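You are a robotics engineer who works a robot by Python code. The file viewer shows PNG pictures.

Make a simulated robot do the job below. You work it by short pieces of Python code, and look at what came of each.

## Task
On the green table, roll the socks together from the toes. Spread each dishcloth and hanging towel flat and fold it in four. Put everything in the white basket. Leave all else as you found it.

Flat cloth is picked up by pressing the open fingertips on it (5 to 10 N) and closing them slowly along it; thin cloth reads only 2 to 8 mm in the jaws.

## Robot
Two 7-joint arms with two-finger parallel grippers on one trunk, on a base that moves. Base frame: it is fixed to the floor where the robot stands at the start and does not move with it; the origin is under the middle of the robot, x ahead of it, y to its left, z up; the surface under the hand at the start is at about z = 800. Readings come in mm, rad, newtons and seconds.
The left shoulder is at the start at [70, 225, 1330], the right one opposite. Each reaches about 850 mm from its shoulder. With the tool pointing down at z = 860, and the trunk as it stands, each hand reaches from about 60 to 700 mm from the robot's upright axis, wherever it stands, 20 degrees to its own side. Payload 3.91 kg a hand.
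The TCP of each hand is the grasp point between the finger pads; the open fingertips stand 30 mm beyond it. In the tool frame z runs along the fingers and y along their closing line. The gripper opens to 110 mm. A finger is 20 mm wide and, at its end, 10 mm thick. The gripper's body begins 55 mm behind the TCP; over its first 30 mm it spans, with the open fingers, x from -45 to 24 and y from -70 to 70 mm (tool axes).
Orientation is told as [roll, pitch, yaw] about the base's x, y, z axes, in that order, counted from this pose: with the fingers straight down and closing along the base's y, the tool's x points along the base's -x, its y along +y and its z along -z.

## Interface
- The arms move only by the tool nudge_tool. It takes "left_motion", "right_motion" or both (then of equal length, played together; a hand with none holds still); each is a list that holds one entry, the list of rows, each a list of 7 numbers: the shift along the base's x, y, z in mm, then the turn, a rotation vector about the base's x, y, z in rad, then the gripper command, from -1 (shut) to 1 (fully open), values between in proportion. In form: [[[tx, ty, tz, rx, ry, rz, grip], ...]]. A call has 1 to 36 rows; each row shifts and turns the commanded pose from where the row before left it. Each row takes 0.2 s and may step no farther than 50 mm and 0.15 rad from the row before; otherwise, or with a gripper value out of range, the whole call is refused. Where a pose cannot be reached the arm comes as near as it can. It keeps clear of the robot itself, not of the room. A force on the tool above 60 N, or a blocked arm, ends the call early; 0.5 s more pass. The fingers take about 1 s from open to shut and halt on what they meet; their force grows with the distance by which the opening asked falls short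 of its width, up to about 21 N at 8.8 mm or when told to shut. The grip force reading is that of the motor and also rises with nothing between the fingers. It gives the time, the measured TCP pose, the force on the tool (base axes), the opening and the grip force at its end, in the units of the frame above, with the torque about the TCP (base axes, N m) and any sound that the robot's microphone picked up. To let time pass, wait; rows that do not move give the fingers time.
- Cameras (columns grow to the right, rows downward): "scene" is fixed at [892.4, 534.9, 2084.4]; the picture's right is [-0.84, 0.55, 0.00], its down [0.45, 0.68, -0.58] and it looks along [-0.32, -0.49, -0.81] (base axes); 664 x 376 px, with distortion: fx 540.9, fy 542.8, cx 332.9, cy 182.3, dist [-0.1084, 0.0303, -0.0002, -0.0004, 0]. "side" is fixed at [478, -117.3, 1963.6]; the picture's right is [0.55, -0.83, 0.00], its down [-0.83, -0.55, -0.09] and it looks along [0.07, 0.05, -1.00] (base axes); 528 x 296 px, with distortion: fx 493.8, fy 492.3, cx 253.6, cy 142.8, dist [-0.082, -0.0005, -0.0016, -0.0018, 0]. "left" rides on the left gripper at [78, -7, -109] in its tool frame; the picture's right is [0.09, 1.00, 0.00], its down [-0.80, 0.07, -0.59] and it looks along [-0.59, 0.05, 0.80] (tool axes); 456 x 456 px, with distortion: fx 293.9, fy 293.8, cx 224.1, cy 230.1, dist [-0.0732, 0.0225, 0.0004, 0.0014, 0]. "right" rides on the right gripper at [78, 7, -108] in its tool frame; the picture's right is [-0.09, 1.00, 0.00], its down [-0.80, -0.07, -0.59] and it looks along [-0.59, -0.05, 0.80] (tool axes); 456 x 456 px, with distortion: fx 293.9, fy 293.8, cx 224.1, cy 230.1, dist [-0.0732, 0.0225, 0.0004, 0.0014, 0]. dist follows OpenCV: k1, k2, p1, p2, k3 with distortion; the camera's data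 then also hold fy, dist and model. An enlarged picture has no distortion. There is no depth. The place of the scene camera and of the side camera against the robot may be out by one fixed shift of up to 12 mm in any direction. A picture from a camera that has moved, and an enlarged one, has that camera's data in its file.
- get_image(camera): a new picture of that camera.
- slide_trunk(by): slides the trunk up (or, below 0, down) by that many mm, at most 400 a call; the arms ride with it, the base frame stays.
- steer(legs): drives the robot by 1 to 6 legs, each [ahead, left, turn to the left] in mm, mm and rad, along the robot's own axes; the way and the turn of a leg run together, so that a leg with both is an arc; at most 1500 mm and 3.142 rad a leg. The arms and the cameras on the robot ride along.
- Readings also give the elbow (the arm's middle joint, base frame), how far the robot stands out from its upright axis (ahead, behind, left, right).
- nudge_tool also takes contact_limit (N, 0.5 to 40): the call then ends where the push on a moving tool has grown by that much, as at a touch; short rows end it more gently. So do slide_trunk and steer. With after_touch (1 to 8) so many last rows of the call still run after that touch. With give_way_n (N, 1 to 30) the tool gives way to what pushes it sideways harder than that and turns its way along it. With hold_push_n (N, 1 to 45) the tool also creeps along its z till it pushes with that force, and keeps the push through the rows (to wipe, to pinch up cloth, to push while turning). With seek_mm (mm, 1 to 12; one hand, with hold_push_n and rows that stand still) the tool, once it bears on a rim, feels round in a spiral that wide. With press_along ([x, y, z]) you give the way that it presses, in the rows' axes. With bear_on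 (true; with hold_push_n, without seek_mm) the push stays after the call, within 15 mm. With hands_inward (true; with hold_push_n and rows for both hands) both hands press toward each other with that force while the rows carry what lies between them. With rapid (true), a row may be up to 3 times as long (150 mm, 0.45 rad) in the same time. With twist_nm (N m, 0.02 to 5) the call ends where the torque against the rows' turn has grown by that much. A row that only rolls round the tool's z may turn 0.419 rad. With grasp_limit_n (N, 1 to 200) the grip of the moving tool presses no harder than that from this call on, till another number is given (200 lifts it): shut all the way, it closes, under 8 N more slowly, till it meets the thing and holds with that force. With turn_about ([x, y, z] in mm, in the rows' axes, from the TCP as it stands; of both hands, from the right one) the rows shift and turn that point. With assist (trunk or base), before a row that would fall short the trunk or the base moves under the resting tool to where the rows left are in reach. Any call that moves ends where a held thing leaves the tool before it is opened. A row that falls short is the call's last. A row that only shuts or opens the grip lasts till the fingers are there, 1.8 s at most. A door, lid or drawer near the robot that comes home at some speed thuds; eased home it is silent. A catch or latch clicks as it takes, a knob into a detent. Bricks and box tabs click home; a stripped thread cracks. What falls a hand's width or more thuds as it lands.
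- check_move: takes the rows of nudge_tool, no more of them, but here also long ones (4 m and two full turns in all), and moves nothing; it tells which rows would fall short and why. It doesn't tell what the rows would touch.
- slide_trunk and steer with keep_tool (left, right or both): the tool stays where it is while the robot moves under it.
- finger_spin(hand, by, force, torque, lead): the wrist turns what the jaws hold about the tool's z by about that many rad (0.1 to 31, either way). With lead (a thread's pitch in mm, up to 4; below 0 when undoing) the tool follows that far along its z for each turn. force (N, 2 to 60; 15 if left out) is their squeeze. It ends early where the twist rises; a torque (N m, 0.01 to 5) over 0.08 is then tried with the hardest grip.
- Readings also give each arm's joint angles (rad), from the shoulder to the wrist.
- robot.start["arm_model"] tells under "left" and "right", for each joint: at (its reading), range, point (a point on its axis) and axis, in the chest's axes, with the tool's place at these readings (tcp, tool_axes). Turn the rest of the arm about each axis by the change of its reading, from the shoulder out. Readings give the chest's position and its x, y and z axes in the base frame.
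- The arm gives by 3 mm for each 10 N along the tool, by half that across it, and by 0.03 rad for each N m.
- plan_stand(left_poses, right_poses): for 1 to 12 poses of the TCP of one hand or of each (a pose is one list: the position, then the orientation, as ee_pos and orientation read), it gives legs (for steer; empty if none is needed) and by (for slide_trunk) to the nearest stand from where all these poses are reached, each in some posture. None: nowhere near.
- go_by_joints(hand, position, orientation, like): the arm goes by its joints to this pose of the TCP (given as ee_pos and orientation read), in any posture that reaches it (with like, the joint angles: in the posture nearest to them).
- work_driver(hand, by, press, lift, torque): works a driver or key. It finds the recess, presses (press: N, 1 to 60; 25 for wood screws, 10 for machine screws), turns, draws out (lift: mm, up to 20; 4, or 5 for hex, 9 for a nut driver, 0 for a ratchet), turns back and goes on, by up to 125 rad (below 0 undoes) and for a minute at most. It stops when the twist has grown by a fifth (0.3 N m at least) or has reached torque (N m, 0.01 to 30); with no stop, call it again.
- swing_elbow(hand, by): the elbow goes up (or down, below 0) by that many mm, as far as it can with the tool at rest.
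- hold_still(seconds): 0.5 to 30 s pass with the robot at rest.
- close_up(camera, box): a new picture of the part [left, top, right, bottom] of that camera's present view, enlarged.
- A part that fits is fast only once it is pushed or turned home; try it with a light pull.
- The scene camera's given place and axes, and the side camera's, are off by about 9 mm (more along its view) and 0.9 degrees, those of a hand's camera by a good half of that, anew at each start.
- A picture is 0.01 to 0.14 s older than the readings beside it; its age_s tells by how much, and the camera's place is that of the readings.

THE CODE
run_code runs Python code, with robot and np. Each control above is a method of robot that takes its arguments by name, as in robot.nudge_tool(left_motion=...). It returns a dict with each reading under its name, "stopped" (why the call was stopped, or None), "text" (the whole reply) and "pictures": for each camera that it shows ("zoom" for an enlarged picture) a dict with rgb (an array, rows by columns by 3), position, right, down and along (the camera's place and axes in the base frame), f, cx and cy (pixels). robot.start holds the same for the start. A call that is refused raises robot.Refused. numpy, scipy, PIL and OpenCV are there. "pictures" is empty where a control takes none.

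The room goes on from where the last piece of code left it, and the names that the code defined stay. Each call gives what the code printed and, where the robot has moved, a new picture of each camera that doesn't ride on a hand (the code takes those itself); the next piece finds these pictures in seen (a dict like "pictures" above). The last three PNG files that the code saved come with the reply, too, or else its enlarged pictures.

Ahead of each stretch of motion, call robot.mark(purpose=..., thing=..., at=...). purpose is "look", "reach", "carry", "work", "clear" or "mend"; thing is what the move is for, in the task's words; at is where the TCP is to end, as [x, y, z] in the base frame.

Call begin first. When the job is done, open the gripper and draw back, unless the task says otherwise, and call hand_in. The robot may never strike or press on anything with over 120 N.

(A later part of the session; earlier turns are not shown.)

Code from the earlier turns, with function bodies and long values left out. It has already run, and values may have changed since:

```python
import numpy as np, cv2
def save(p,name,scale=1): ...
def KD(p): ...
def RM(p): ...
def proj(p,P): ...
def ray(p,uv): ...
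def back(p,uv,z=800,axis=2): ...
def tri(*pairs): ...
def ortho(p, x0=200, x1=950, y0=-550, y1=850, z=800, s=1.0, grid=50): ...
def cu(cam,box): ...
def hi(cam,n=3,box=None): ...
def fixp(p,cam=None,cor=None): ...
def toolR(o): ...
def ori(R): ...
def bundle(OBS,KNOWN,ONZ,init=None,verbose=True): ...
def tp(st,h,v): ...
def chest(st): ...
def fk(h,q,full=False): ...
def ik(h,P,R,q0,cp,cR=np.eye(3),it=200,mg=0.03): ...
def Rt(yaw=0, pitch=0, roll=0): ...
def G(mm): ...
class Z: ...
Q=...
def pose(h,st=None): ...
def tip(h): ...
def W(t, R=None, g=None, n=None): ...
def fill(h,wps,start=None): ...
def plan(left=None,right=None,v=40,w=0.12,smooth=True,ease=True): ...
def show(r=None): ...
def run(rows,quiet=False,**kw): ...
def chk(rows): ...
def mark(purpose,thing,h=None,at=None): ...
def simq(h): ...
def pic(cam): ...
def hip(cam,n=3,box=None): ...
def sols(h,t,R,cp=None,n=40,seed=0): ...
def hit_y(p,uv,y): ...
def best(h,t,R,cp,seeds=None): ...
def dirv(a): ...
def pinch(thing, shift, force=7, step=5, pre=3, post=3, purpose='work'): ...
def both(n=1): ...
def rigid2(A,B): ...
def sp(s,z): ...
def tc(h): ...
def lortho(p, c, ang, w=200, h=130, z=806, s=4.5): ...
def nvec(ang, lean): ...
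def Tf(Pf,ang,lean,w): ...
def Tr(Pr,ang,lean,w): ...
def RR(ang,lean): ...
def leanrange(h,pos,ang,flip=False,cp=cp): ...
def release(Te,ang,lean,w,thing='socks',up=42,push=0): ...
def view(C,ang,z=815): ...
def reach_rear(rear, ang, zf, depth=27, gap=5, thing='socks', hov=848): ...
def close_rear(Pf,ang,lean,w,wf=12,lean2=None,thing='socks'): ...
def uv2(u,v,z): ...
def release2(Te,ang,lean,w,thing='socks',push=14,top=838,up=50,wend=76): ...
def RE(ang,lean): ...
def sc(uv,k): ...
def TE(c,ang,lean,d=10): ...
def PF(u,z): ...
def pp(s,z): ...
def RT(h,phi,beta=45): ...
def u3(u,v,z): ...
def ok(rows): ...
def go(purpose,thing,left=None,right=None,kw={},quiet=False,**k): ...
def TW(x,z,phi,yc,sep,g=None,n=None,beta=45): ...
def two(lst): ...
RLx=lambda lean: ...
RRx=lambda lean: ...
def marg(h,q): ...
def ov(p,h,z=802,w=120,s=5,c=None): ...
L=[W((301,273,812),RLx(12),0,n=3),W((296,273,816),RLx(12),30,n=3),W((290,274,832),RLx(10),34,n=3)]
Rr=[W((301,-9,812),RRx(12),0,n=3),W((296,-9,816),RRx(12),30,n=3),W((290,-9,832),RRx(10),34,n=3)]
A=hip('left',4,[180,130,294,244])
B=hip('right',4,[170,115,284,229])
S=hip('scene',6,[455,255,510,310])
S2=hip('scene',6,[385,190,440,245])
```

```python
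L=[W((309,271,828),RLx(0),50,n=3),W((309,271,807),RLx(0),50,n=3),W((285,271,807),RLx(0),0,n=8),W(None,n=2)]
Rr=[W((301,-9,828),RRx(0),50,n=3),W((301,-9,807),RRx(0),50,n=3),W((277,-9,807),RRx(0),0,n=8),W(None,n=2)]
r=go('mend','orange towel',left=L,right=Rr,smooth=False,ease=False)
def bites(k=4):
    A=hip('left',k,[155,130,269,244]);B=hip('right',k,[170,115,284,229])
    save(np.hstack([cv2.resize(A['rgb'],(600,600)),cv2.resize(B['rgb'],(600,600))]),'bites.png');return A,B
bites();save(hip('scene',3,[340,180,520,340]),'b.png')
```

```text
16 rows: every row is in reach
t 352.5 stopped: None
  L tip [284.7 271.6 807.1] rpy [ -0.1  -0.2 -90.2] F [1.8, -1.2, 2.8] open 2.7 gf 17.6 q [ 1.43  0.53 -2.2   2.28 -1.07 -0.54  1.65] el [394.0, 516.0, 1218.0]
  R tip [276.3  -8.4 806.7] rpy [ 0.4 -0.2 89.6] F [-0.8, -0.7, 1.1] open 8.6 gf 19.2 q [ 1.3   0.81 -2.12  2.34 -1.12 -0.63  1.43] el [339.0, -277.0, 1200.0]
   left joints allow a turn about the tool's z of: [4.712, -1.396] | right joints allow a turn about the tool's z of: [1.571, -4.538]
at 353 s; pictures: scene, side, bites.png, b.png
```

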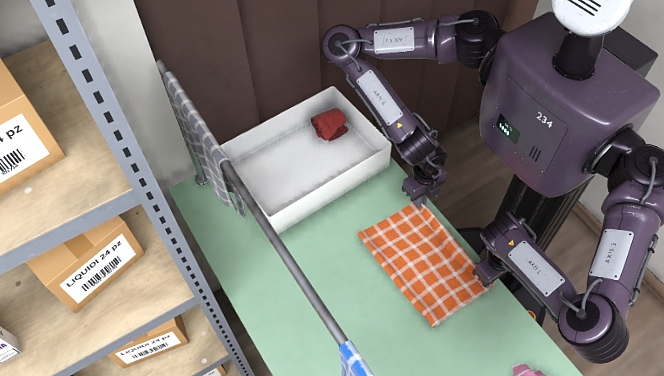

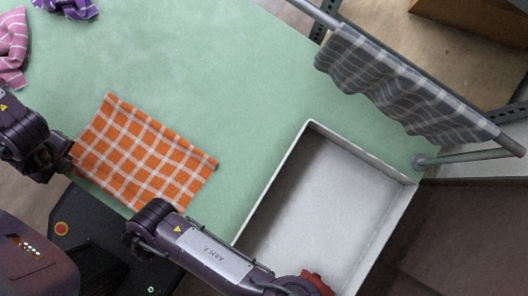

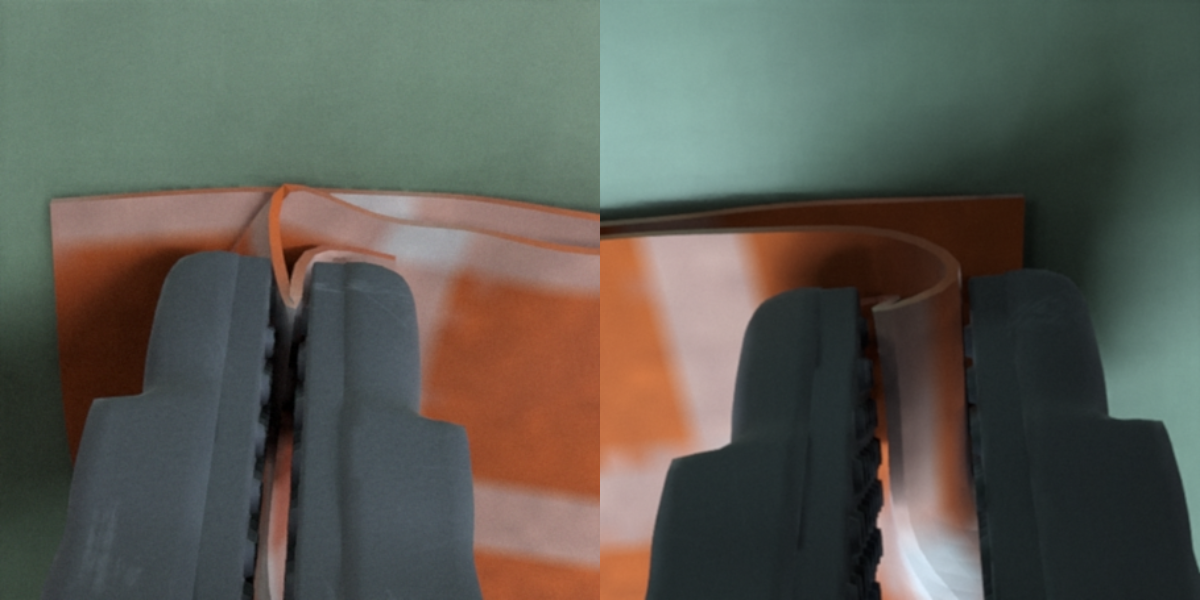

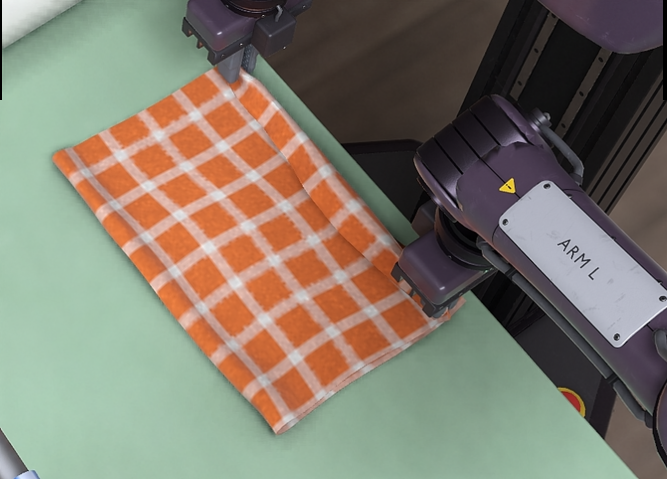

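```python
L=[W((320,271,865),RLx(0),0,n=3),W((480,271,950),RLx(0)),W((620,271,900),RLx(0)),W((680,271,835),RLx(0),n=3)]
Rr=[W((315,-9,865),RRx(0),0,n=3),W((480,-11,950),RRx(0)),W((620,-12,900),RRx(0)),W((682,-13,835),RRx(0),n=3)]
r=go('mend','orange towel',left=L,right=Rr,v=35)
a,b=both(2);bites()
save(ortho(pic('side'),220,780,-100,360,802,1.5),'b.png')
```

```text
17 rows: every row is in reach
t 356.5 stopped: None
  L tip [681.6 270.  835.6] rpy [  0.1   0.1 -89.7] F [-0.2, -0.2, 2.3] open 2.7 gf 17.8 q [ 1.53  0.07 -2.19  0.78 -1.07  0.4   0.83] el [430.0, 384.0, 1245.0]
  R tip [683.5 -12.5 835.3] rpy [-0.3  0.2 90.1] F [-1.7, -0.2, 0.3] open 8.6 gf 19.8 q [ 1.53  0.19 -2.15  0.82 -1.09  0.35  0.73] el [428.0, -113.0, 1245.0]
   left joints allow a turn about the tool's z of: [4.014, -2.618] | right joints allow a turn about the tool's z of: [2.793, -4.014]
at 357 s; pictures: scene, side, hands.png, bites.png, b.png
```

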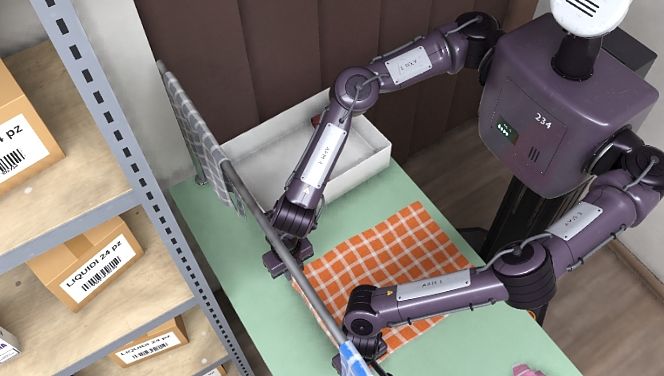

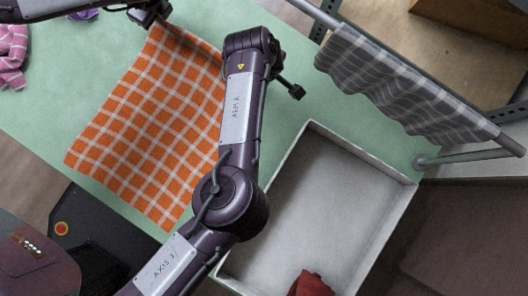

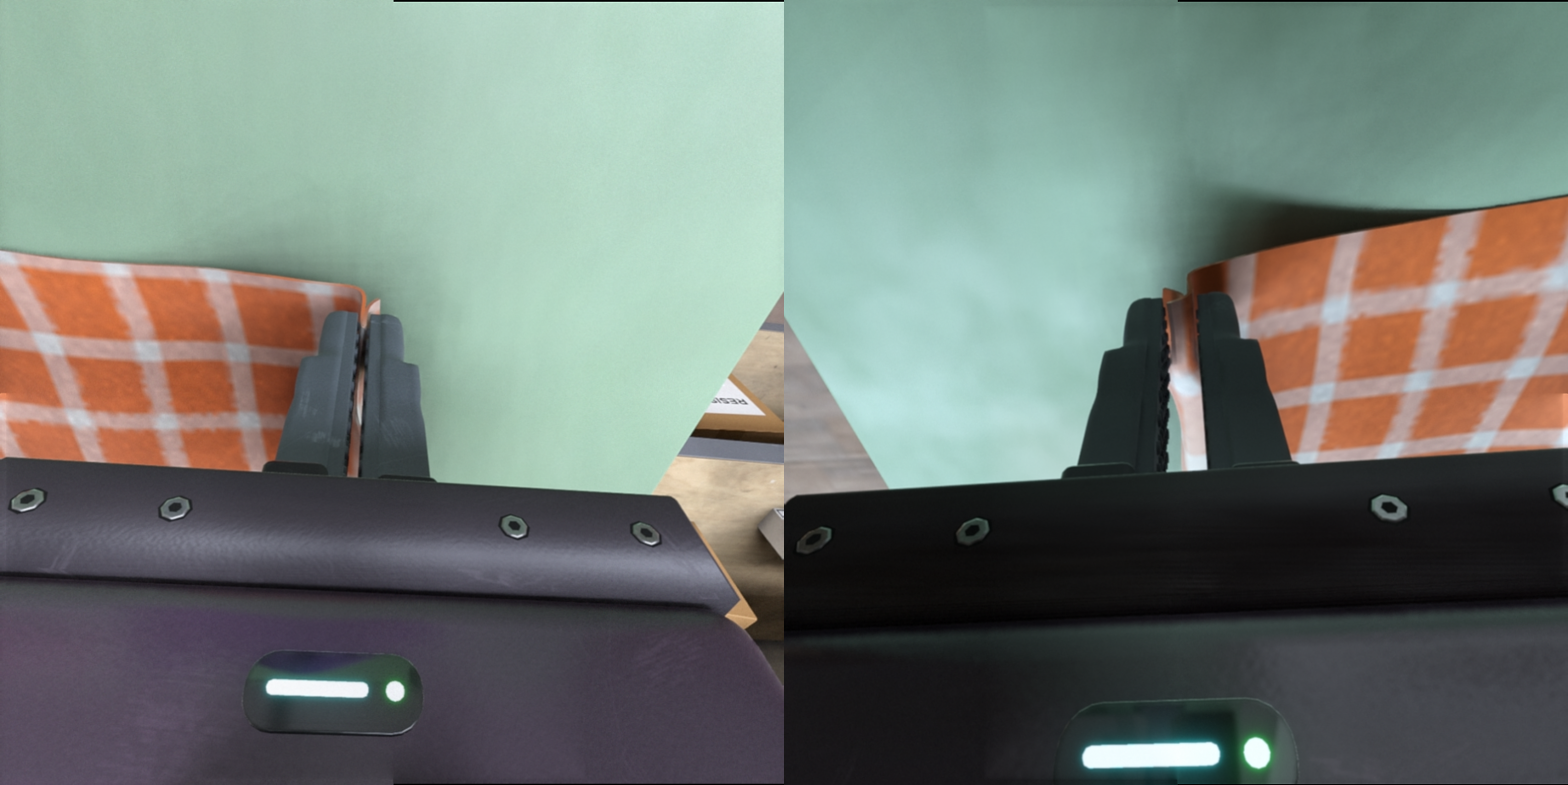

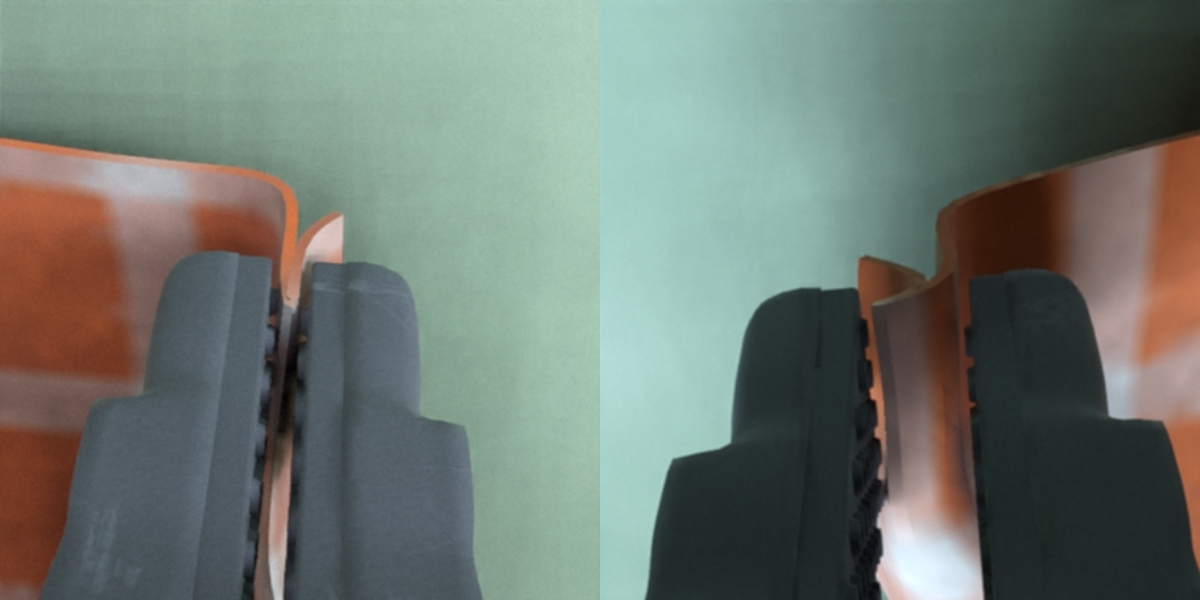

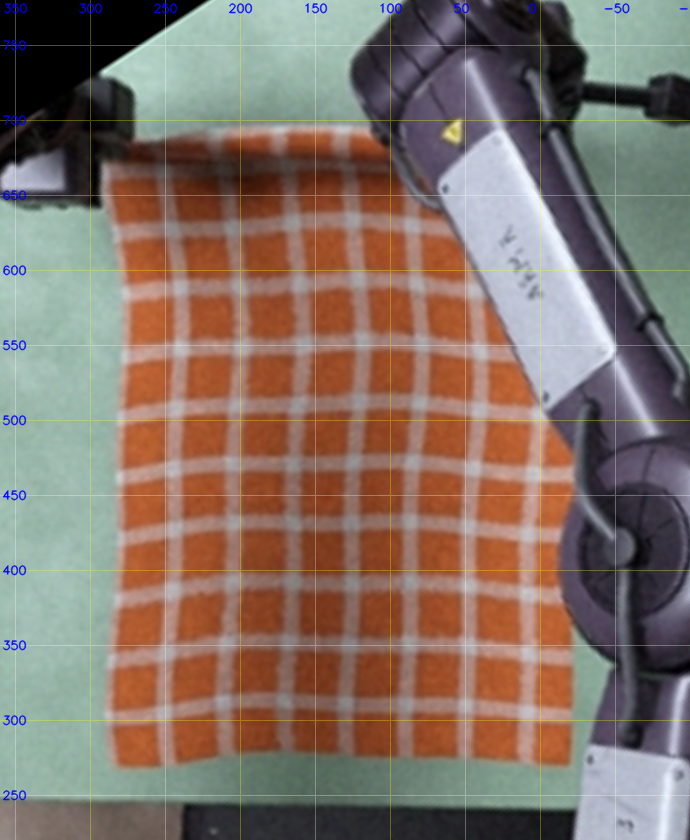

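```python
L=[W((694,271,838),RLx(0),44,n=4),W((700,271,845),RLx(0),44,n=2)]
Rr=[W((696,-13,838),RRx(0),44,n=4),W((702,-13,845),RRx(0),44,n=2)]
r=go('mend','orange towel',left=L,right=Rr,v=35)
a,b=both(2)
save(np.hstack([ov(a,'left',w=160,s=4),ov(b,'right',w=160,s=4)]),'a.png')
save(ortho(pic('side'),220,780,-100,360,802,1.5),'b.png')
```

```text
7 rows: every row is in reach
t 359.7 stopped: None
  L tip [698.8 273.  845. ] rpy [  0.    0.1 -90. ] F [1.3, -0.8, 0.6] open 44.0 gf 0.0 q [ 1.52  0.   -2.25  0.62 -1.09  0.49  0.76] el [430.0, 363.0, 1241.0]
  R tip [700.6 -13.5 844.9] rpy [ 0.   0.  90.2] F [0.7, -0.7, 0.9] open 43.7 gf 0.1 q [ 1.52  0.12 -2.19  0.67 -1.11  0.44  0.67] el [429.0, -91.0, 1242.0]
   left joints allow a turn about the tool's z of: [4.014, -2.618] | right joints allow a turn about the tool's z of: [2.793, -4.014]
at 360 s; pictures: scene, side, hands.png, a.png, b.png
```

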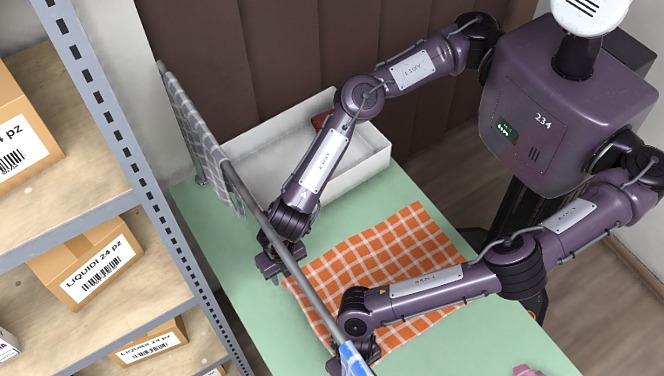

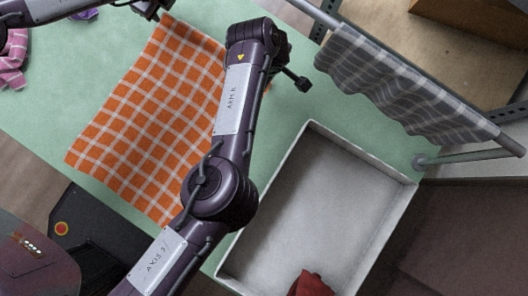

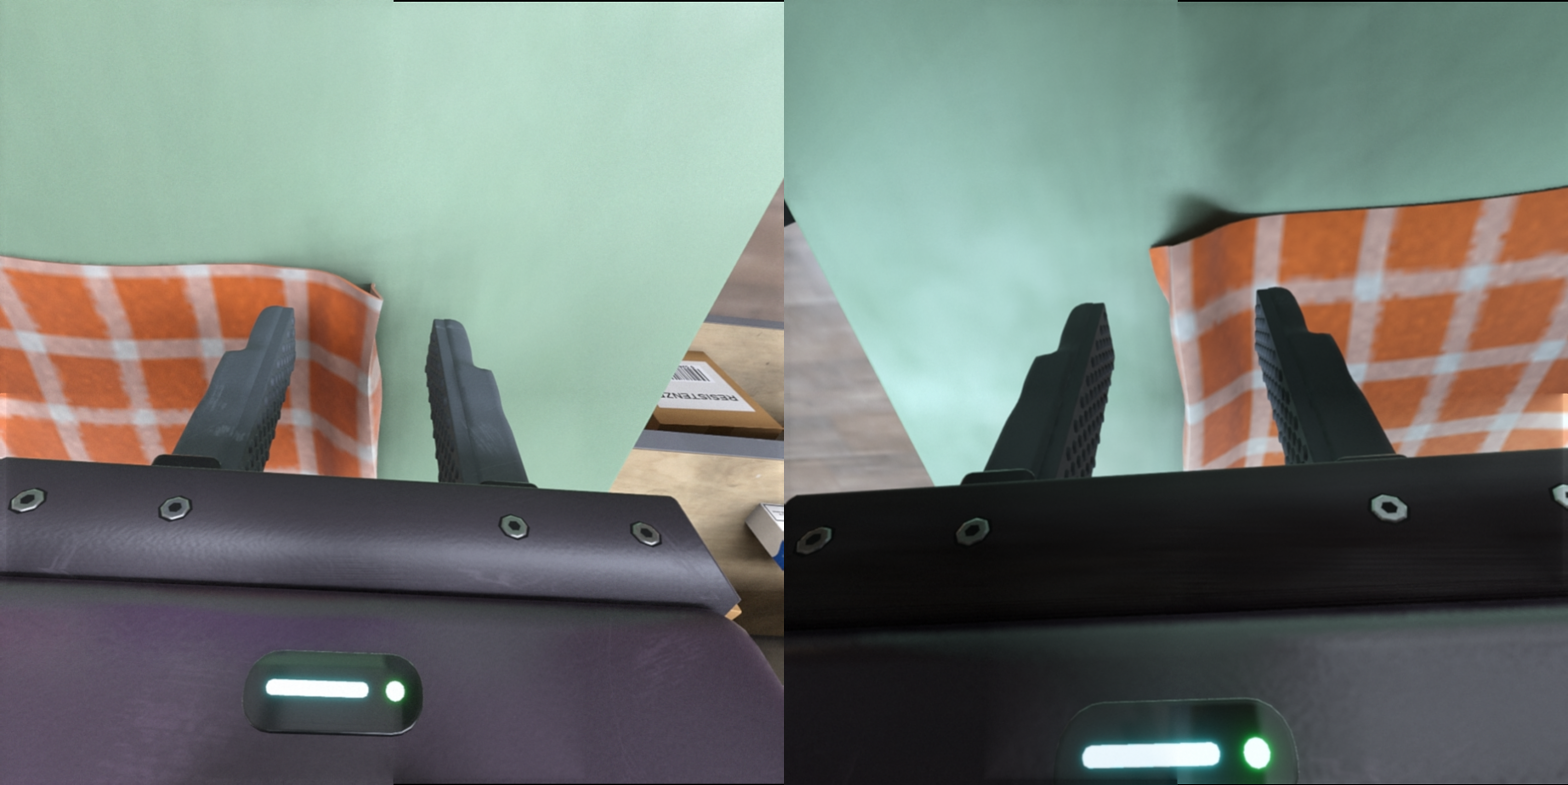

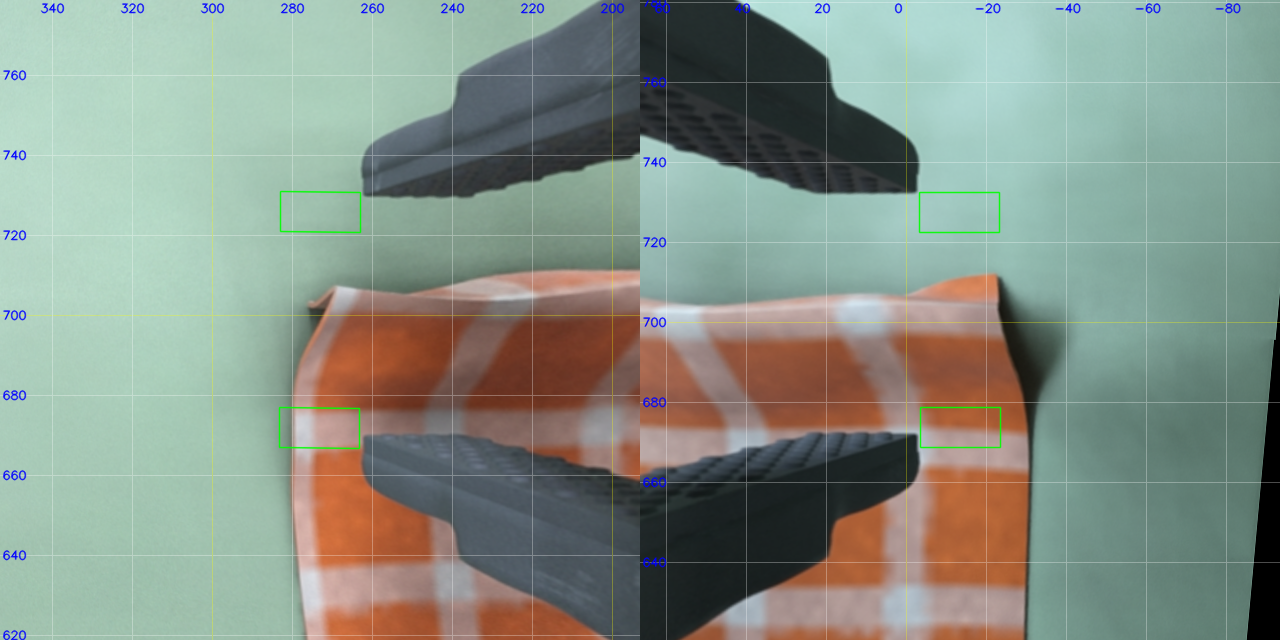

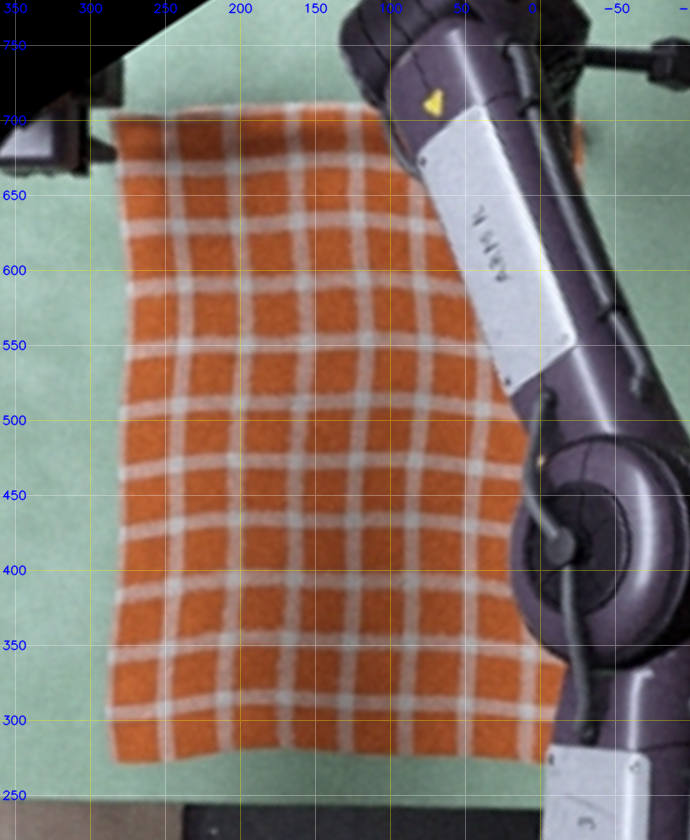

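```python
def sym(pts,yl,yr,dxr=0):
    return dict(left=[W((x,yl,z),RLx(0),g,n) for x,z,g,n in pts],right=[W((x+dxr,yr,z),RRx(0),g,n) for x,z,g,n in pts])
r=go('mend','orange towel',**sym([(688,828,22,3),(686,820,22,2),(676,817,22,2),(680,811,22,2),(690,803,22,3),(690,803,22,1),(698,826,30,3)],268,-17),smooth=False,ease=False)
a,b=both(2)
save(np.hstack([ov(a,'left',w=160,s=4),ov(b,'right',w=160,s=4)]),'a.png')
save(ortho(pic('side'),220,780,-100,360,802,1.5),'b.png')
```

```text
16 rows: every row is in reach
t 363.6 stopped: None
  L tip [698.4 267.1 824.9] rpy [ -0.1  -0.2 -90.2] F [0.3, -1.5, 0.3] open 29.7 gf 0.0 q [ 1.46 -0.04 -2.26  0.53 -1.07  0.51  0.74] el [426.0, 350.0, 1223.0]
  R tip [698.9 -17.6 825.6] rpy [ 0.3 -0.1 89.9] F [-1.0, 1.0, 1.6] open 30.5 gf 0.0 q [ 1.47  0.1  -2.19  0.61 -1.09  0.44  0.65] el [428.0, -86.0, 1227.0]
   left joints allow a turn about the tool's z of: [4.014, -2.443] | right joints allow a turn about the tool's z of: [2.967, -4.014]
at 364 s; pictures: scene, side, hands.png, a.png, b.png
```

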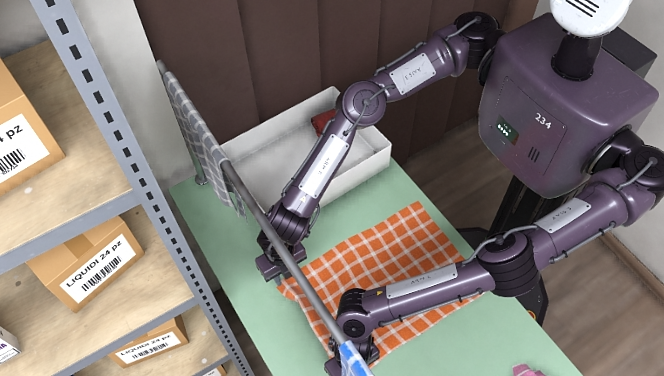

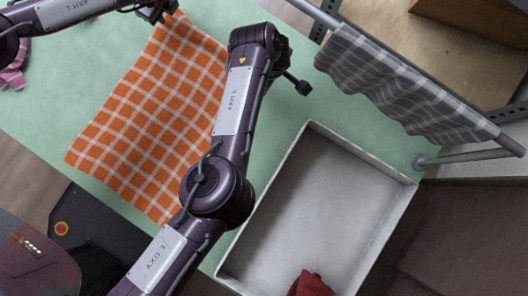

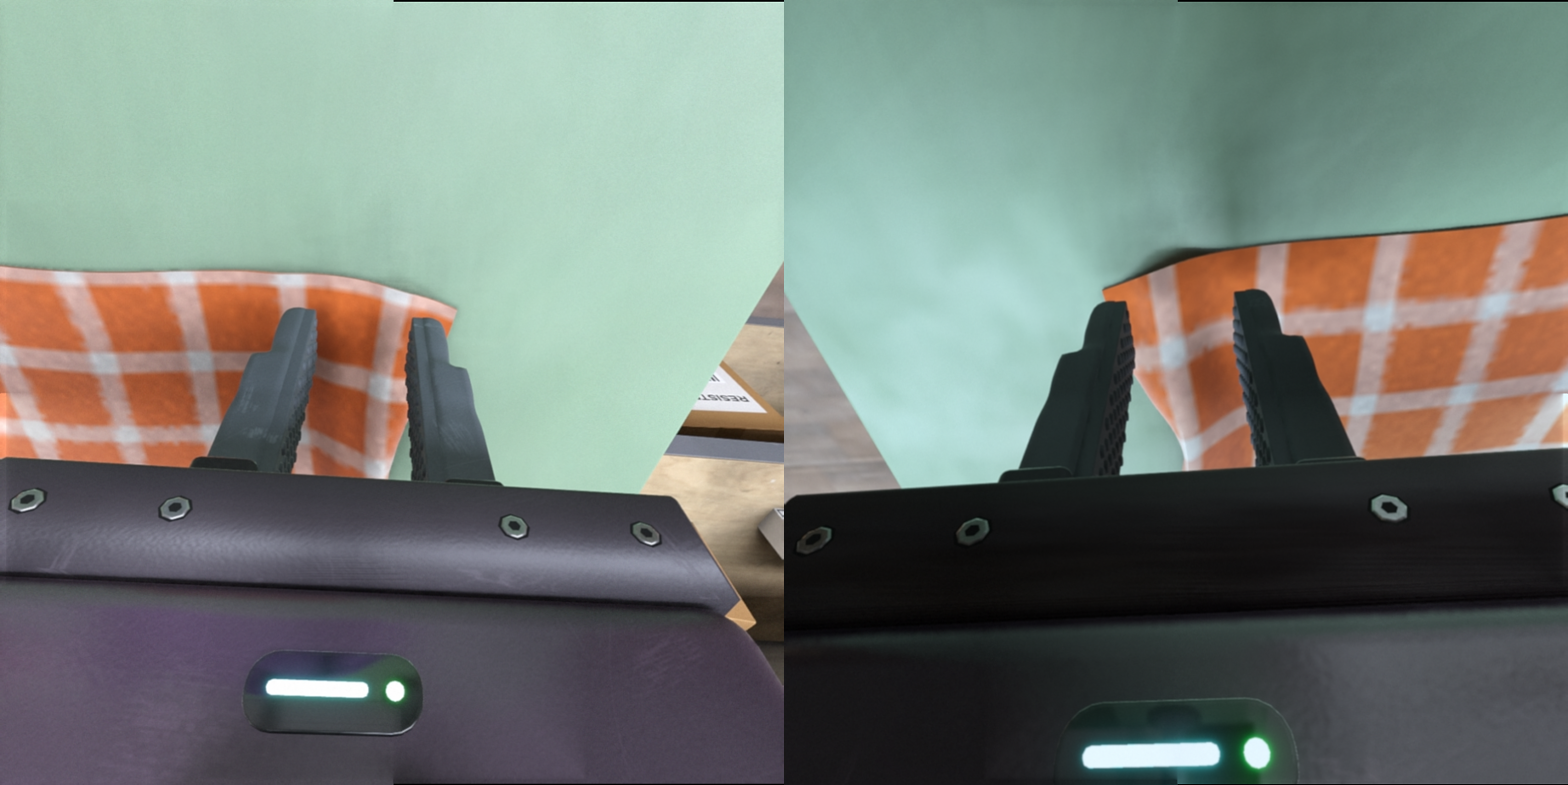

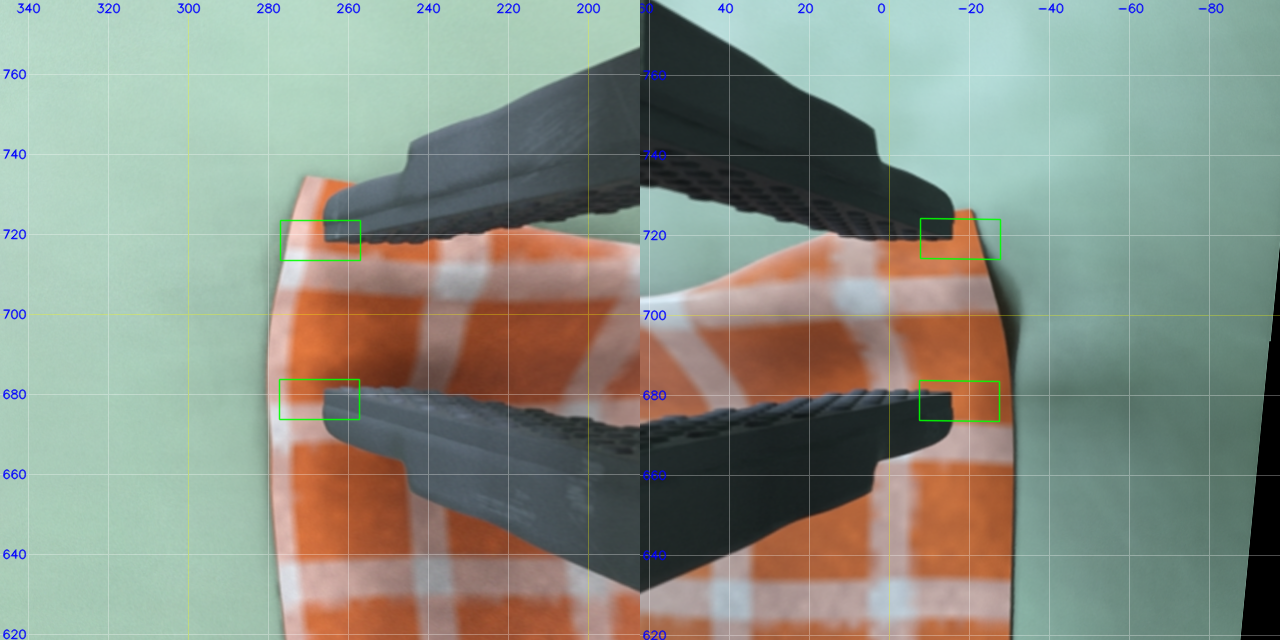

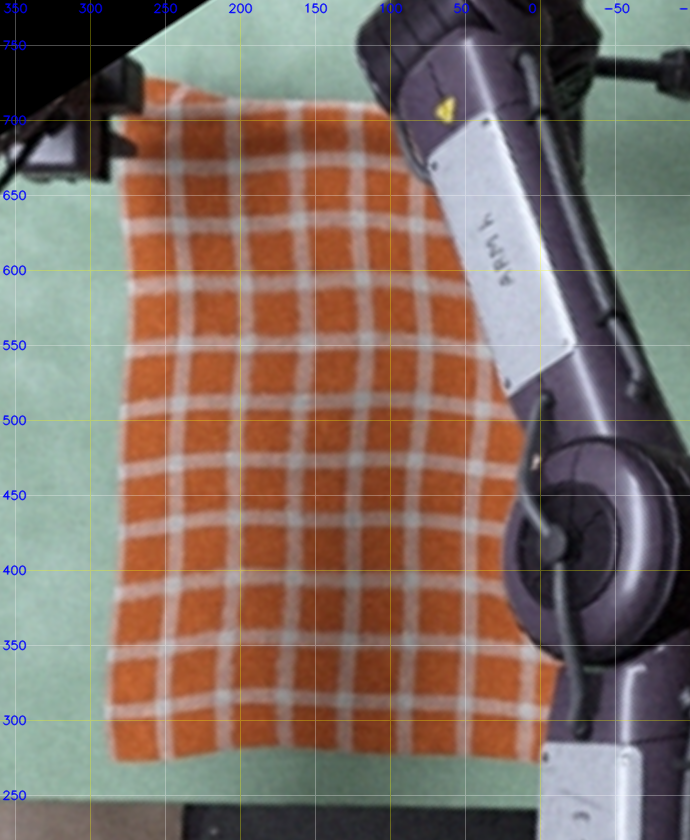

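```python
def sy2(pts):
    return dict(left=[W((x,yl,z),RLx(0),g,n) for x,z,g,n,yl,yr in pts],right=[W((x,yr,z),RRx(0),g,n) for x,z,g,n,yl,yr in pts])
yl,yr=190,55
r=go('mend','orange towel',**sy2([(692,834,24,2,240,10),(690,830,22,2,yl,yr),(688,820,22,2,yl,yr),(674,817,22,2,yl,yr),(679,811,22,2,yl,yr),(692,803,22,3,yl,yr),(692,803,22,1,yl,yr),(698,824,26,2,yl+10,yr-10),(703,826,30,3,266,-14)]),smooth=False,ease=False)
a,b=both(2)
save(np.hstack([ov(a,'left',w=160,s=4),ov(b,'right',w=160,s=4)]),'a.png')
save(ortho(pic('side'),220,780,-100,360,802,1.5),'b.png')
```

```text
19 rows: left hand would fall short: row 13 (row 13: joint 3 at its end (1 is at the shoulder); short by 4.0 mm and 0.0 rad; another posture of the arm reaches the last pose; with assist the robot looks for a place from which the rows are in reach)
Traceback (most recent call last):
  File "code106", line 4, in <module>
    r=go('mend','orange towel',**sy2([(692,834,24,2,240,10),(690,830,22,2,yl,yr),(688,820,22,2,yl,yr),(674,817,22,2,yl,yr),(679,811,22,2,yl,yr),(692,803,22,3,yl,yr),(692,803,22,1,yl,yr),(698,824,26,2,yl+10,yr-10),(703,826,30,3,266,-14)]),smooth=False,ease=False)
  File "code75", line 6, in go
    if not ok(rows): raise RuntimeError('not in reach')
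                     ^^^^^^^^^^^^^^^^^^^^^^^^^^^^^^^^^^
RuntimeError: not in reach
at 364 s; pictures: scene, side
```

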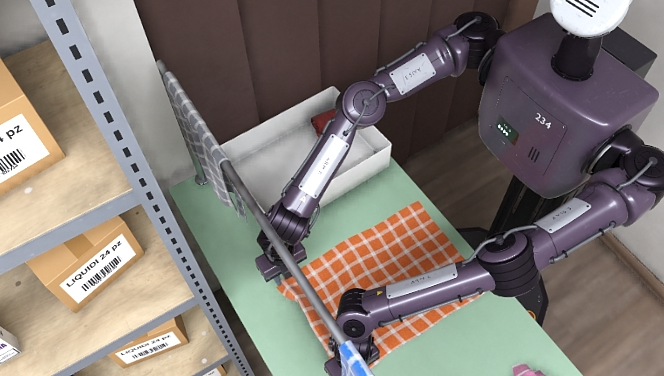

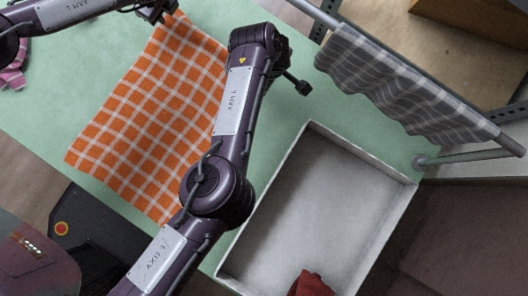

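```python
yl,yr=192,58
r=go('mend','orange towel',**sy2([(686,834,40,2,240,10),(676,830,50,2,yl,yr),(674,820,50,2,yl,yr),(660,817,50,2,yl,yr),(665,811,50,2,yl,yr),(678,803,50,3,yl,yr),(678,803,50,1,yl,yr),(684,824,44,2,yl+10,yr-10),(700,826,34,3,266,-14)]),smooth=False,ease=False)
a,b=both(2)
save(np.hstack([ov(a,'left',w=160,s=4),ov(b,'right',w=160,s=4)]),'a.png')
save(ortho(pic('side'),220,780,-100,360,802,1.5),'b.png')
```

```text
19 rows: every row is in reach
t 371.0 stopped: None
  L tip [699.9 265.8 826.9] rpy [ -0.2   0.1 -90. ] F [1.8, -1.1, 1.3] open 33.8 gf 0.1 q [ 1.07 -0.   -0.43  0.37 -1.17 -1.17 -0.22] el [403.0, 369.0, 1142.0]
  R tip [698.9 -13.5 826.3] rpy [-0.3 -0.2 90.1] F [0.8, 0.1, 1.2] open 34.3 gf 0.0 q [ 1.48  0.11 -2.18  0.64 -1.08  0.42  0.67] el [428.0, -89.0, 1230.0]
   left joints allow a turn about the tool's z of: [2.793, -5.236] | right joints allow a turn about the tool's z of: [2.967, -4.014]
at 371 s; pictures: scene, side, hands.png, a.png, b.png
```

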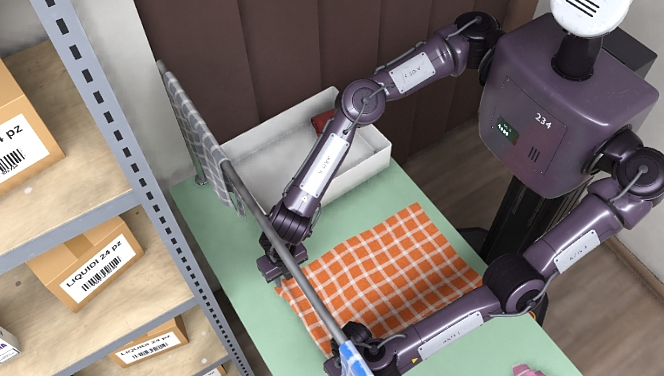

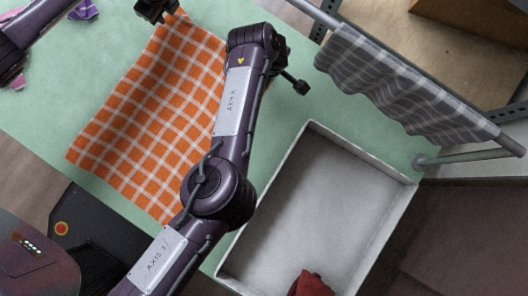

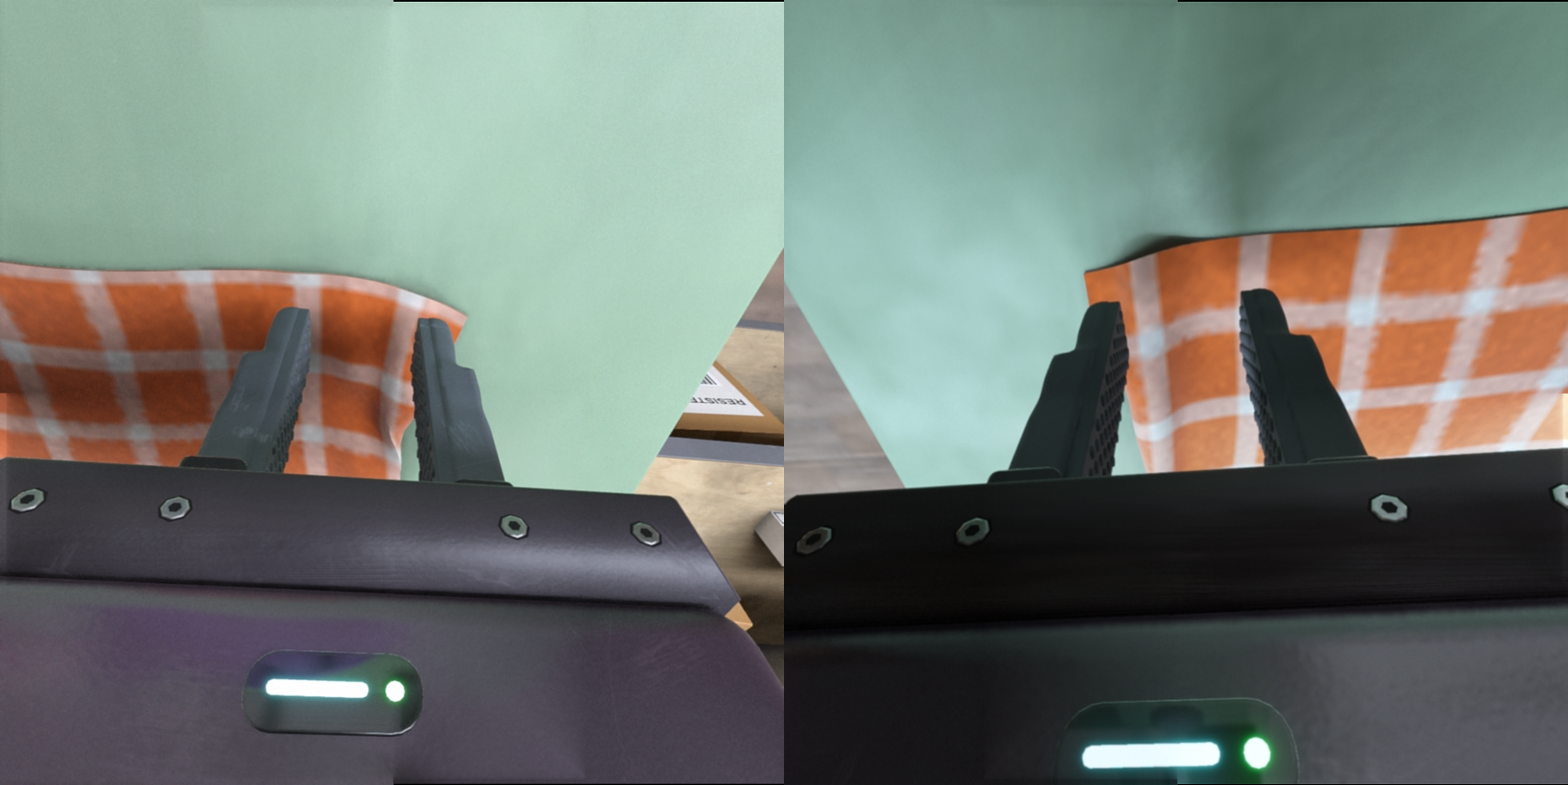

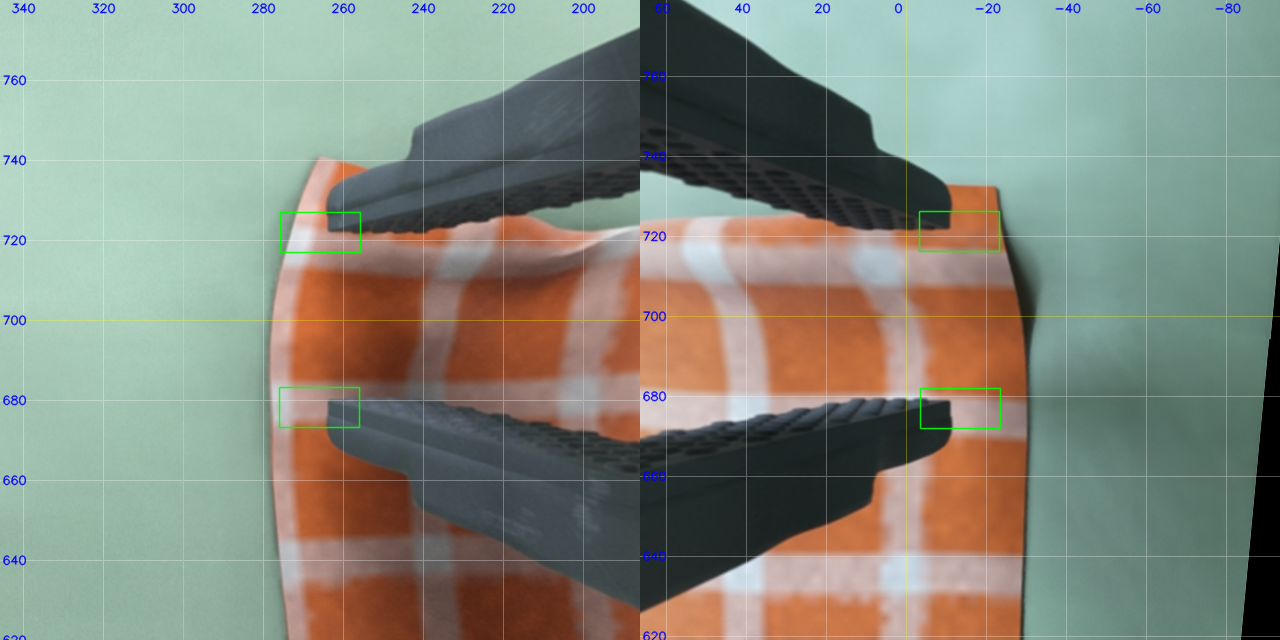

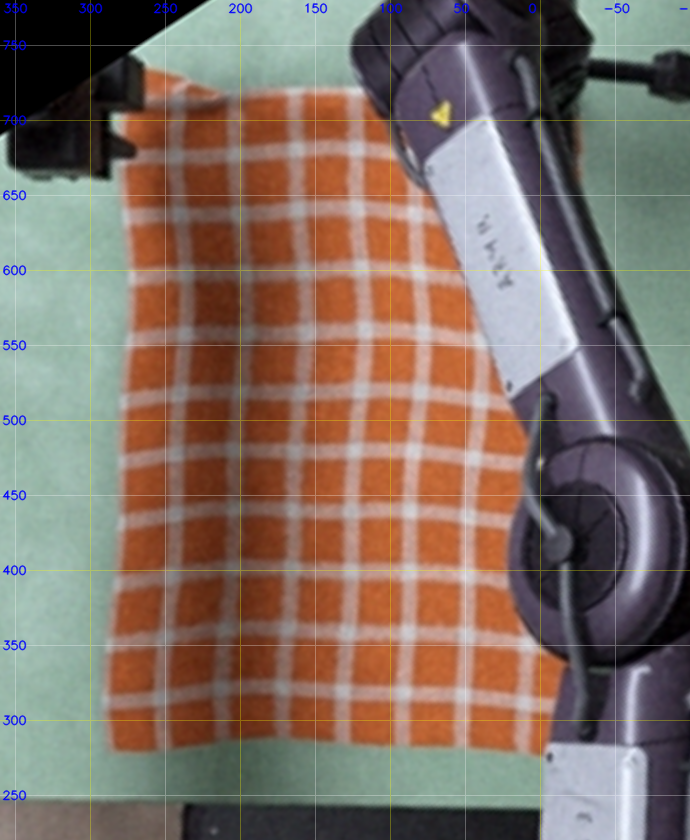

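```python
def S2(pts):
    return dict(left=[W((xl,yl,z),RLx(ln),g,n) for xl,xr,yl,yr,z,ln,g,n in pts],right=[W((xr,yr,z),RRx(ln),g,n) for xl,xr,yl,yr,z,ln,g,n in pts])
A_=[(710,705,260,-14,802,0,36,3),(692,687,260,-14,802,0,0,4),(650,650,265,-12,865,0,0,3),(520,520,270,-10,950,0,0,None),(390,390,273,-9,900,5,0,None),(318,315,275,-9,815,12,0,3)]
B_=[(500,500,272,-10,850,0,30,None),(302,299,275,-9,826,0,30,None),(302,299,275,-9,802,0,30,3),(350,350,272,-10,865,0,0,3),(490,490,268,-12,950,0,0,None),(620,620,265,-14,900,0,0,None),(700,695,262,-14,815,0,0,3)]
for X in (A_,B_):
    chk(plan(**S2(X)));simq('left');simq('right')
```

```text
22 rows: every row is in reach
left q [-0.46  0.64 -0.65  2.36  0.01 -1.47 -0.7 ] err 36.1 elbow [  37.  548. 1039.] wrist [ 272.  275. 1030.]
right q [ 1.47  0.72 -2.31  2.37 -0.97 -0.82  1.48] err 0.0 elbow [ 366. -258. 1231.] wrist [ 269.   -9. 1030.]
30 rows: left hand would fall short: row 20, 21, 22, 23 (row 20: joint 6 at its end (1 is at the shoulder); short by 37.0 mm and 0.0 rad; another posture of the arm reaches the last pose; with assist the robot looks for a place from which the rows are in reach)
left q [ 0.74 -0.14 -0.15  0.8  -0.01 -1.55 -1.36] err 38.7 elbow [ 348.  335. 1063.] wrist [ 700.  262. 1035.]
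right q [ 1.46  0.07 -2.26  0.59 -1.03  0.49  0.7 ] err 0.0 elbow [ 430.  -78. 1221.] wrist [ 695.  -14. 1035.]
at 371 s; pictures: scene, side
```

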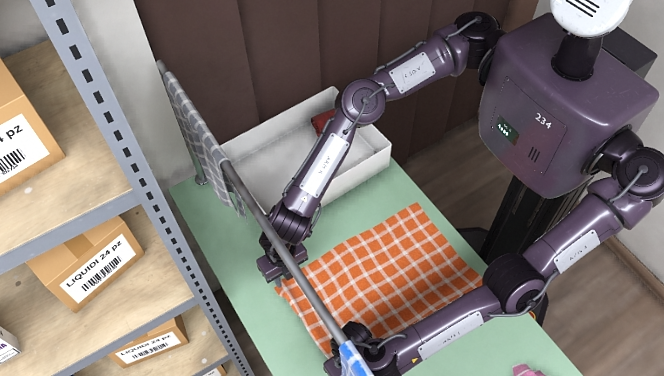

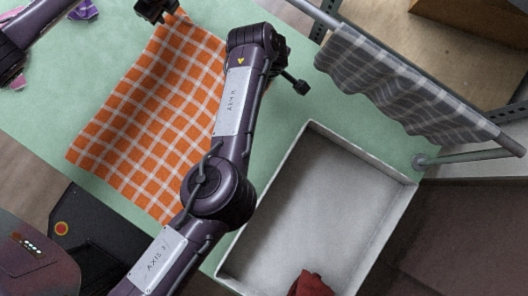

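```python
mark('reach','orange towel',at=pose('left')[0])
r=robot.swing_elbow(hand='left',by=80);Q.st=r;show()
r=go('reach','orange towel',**S2([(710,706,260,-15,802,0,34,3)]),quiet=True)
r=pinch('orange towel',{'left':(-17,0,0),'right':(-17,0,0)},force=6,step=6,pre=2,post=2)
r=run({h:[[0,0,1.5,0,0,0,-1]]*2+[[0,0,0,0,0,0,-1]] for h in ('left','right')})
bites();save(ortho(pic('side'),220,780,-100,360,802,1.5),'b.png')
```

```text
t 372.2 stopped: None
  L tip [701.5 265.  826.1] rpy [ -0.2   0.1 -89.9] F [0.6, -1.0, 2.3] open 33.8 gf 0.0 q [ 1.27 -0.09 -0.82  0.06 -1.2  -0.76 -0.12] el [419.0, 338.0, 1192.0]
  R tip [698.8 -13.7 826.1] rpy [-0.3 -0.2 90.1] F [-0.1, -0.6, 0.0] open 34.3 gf 0.0 q [ 1.48  0.11 -2.18  0.65 -1.08  0.42  0.67] el [428.0, -89.0, 1230.0]
   left hand out of reach, approached as far as the arm can: row 1
3 rows: every row is in reach
t 376.4 stopped: None
  L tip [690.9 260.2 801.7] rpy [  0.5   0.2 -90.1] F [2.8, -1.6, 6.9] open 2.4 gf 17.5 q [ 1.15 -0.02 -0.81  0.25 -1.21 -0.8  -0.06] el [410.0, 357.0, 1159.0]
  R tip [688.4 -15.2 801.1] rpy [-0.3 -0.1 90. ] F [1.5, 2.2, 7.4] open 8.9 gf 20.4 q [ 1.43  0.13 -2.16  0.65 -1.06  0.37  0.66] el [426.0, -93.0, 1215.0]
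   left joints allow a turn about the tool's z of: [2.967, -5.061] | right joints allow a turn about the tool's z of: [2.967, -4.014]
t 378.0 stopped: None
  L tip [690.8 262.  802.1] rpy [  0.2   0.2 -90.1] F [1.4, -2.1, 2.8] open 2.4 gf 18.2 q [ 1.13 -0.01 -0.74  0.28 -1.2  -0.87 -0.08] el [408.0, 362.0, 1153.0]
  R tip [690.5 -14.2 802. ] rpy [-0.1  0.  90. ] F [0.7, 1.4, 1.4] open 8.9 gf 19.5 q [ 1.43  0.11 -2.16  0.63 -1.06  0.38  0.66] el [426.0, -89.0, 1215.0]
   left joints allow a turn about the tool's z of: [2.967, -5.061] | right joints allow a turn about the tool's z of: [2.967, -4.014]
at 378 s; pictures: scene, side, bites.png, b.png
```

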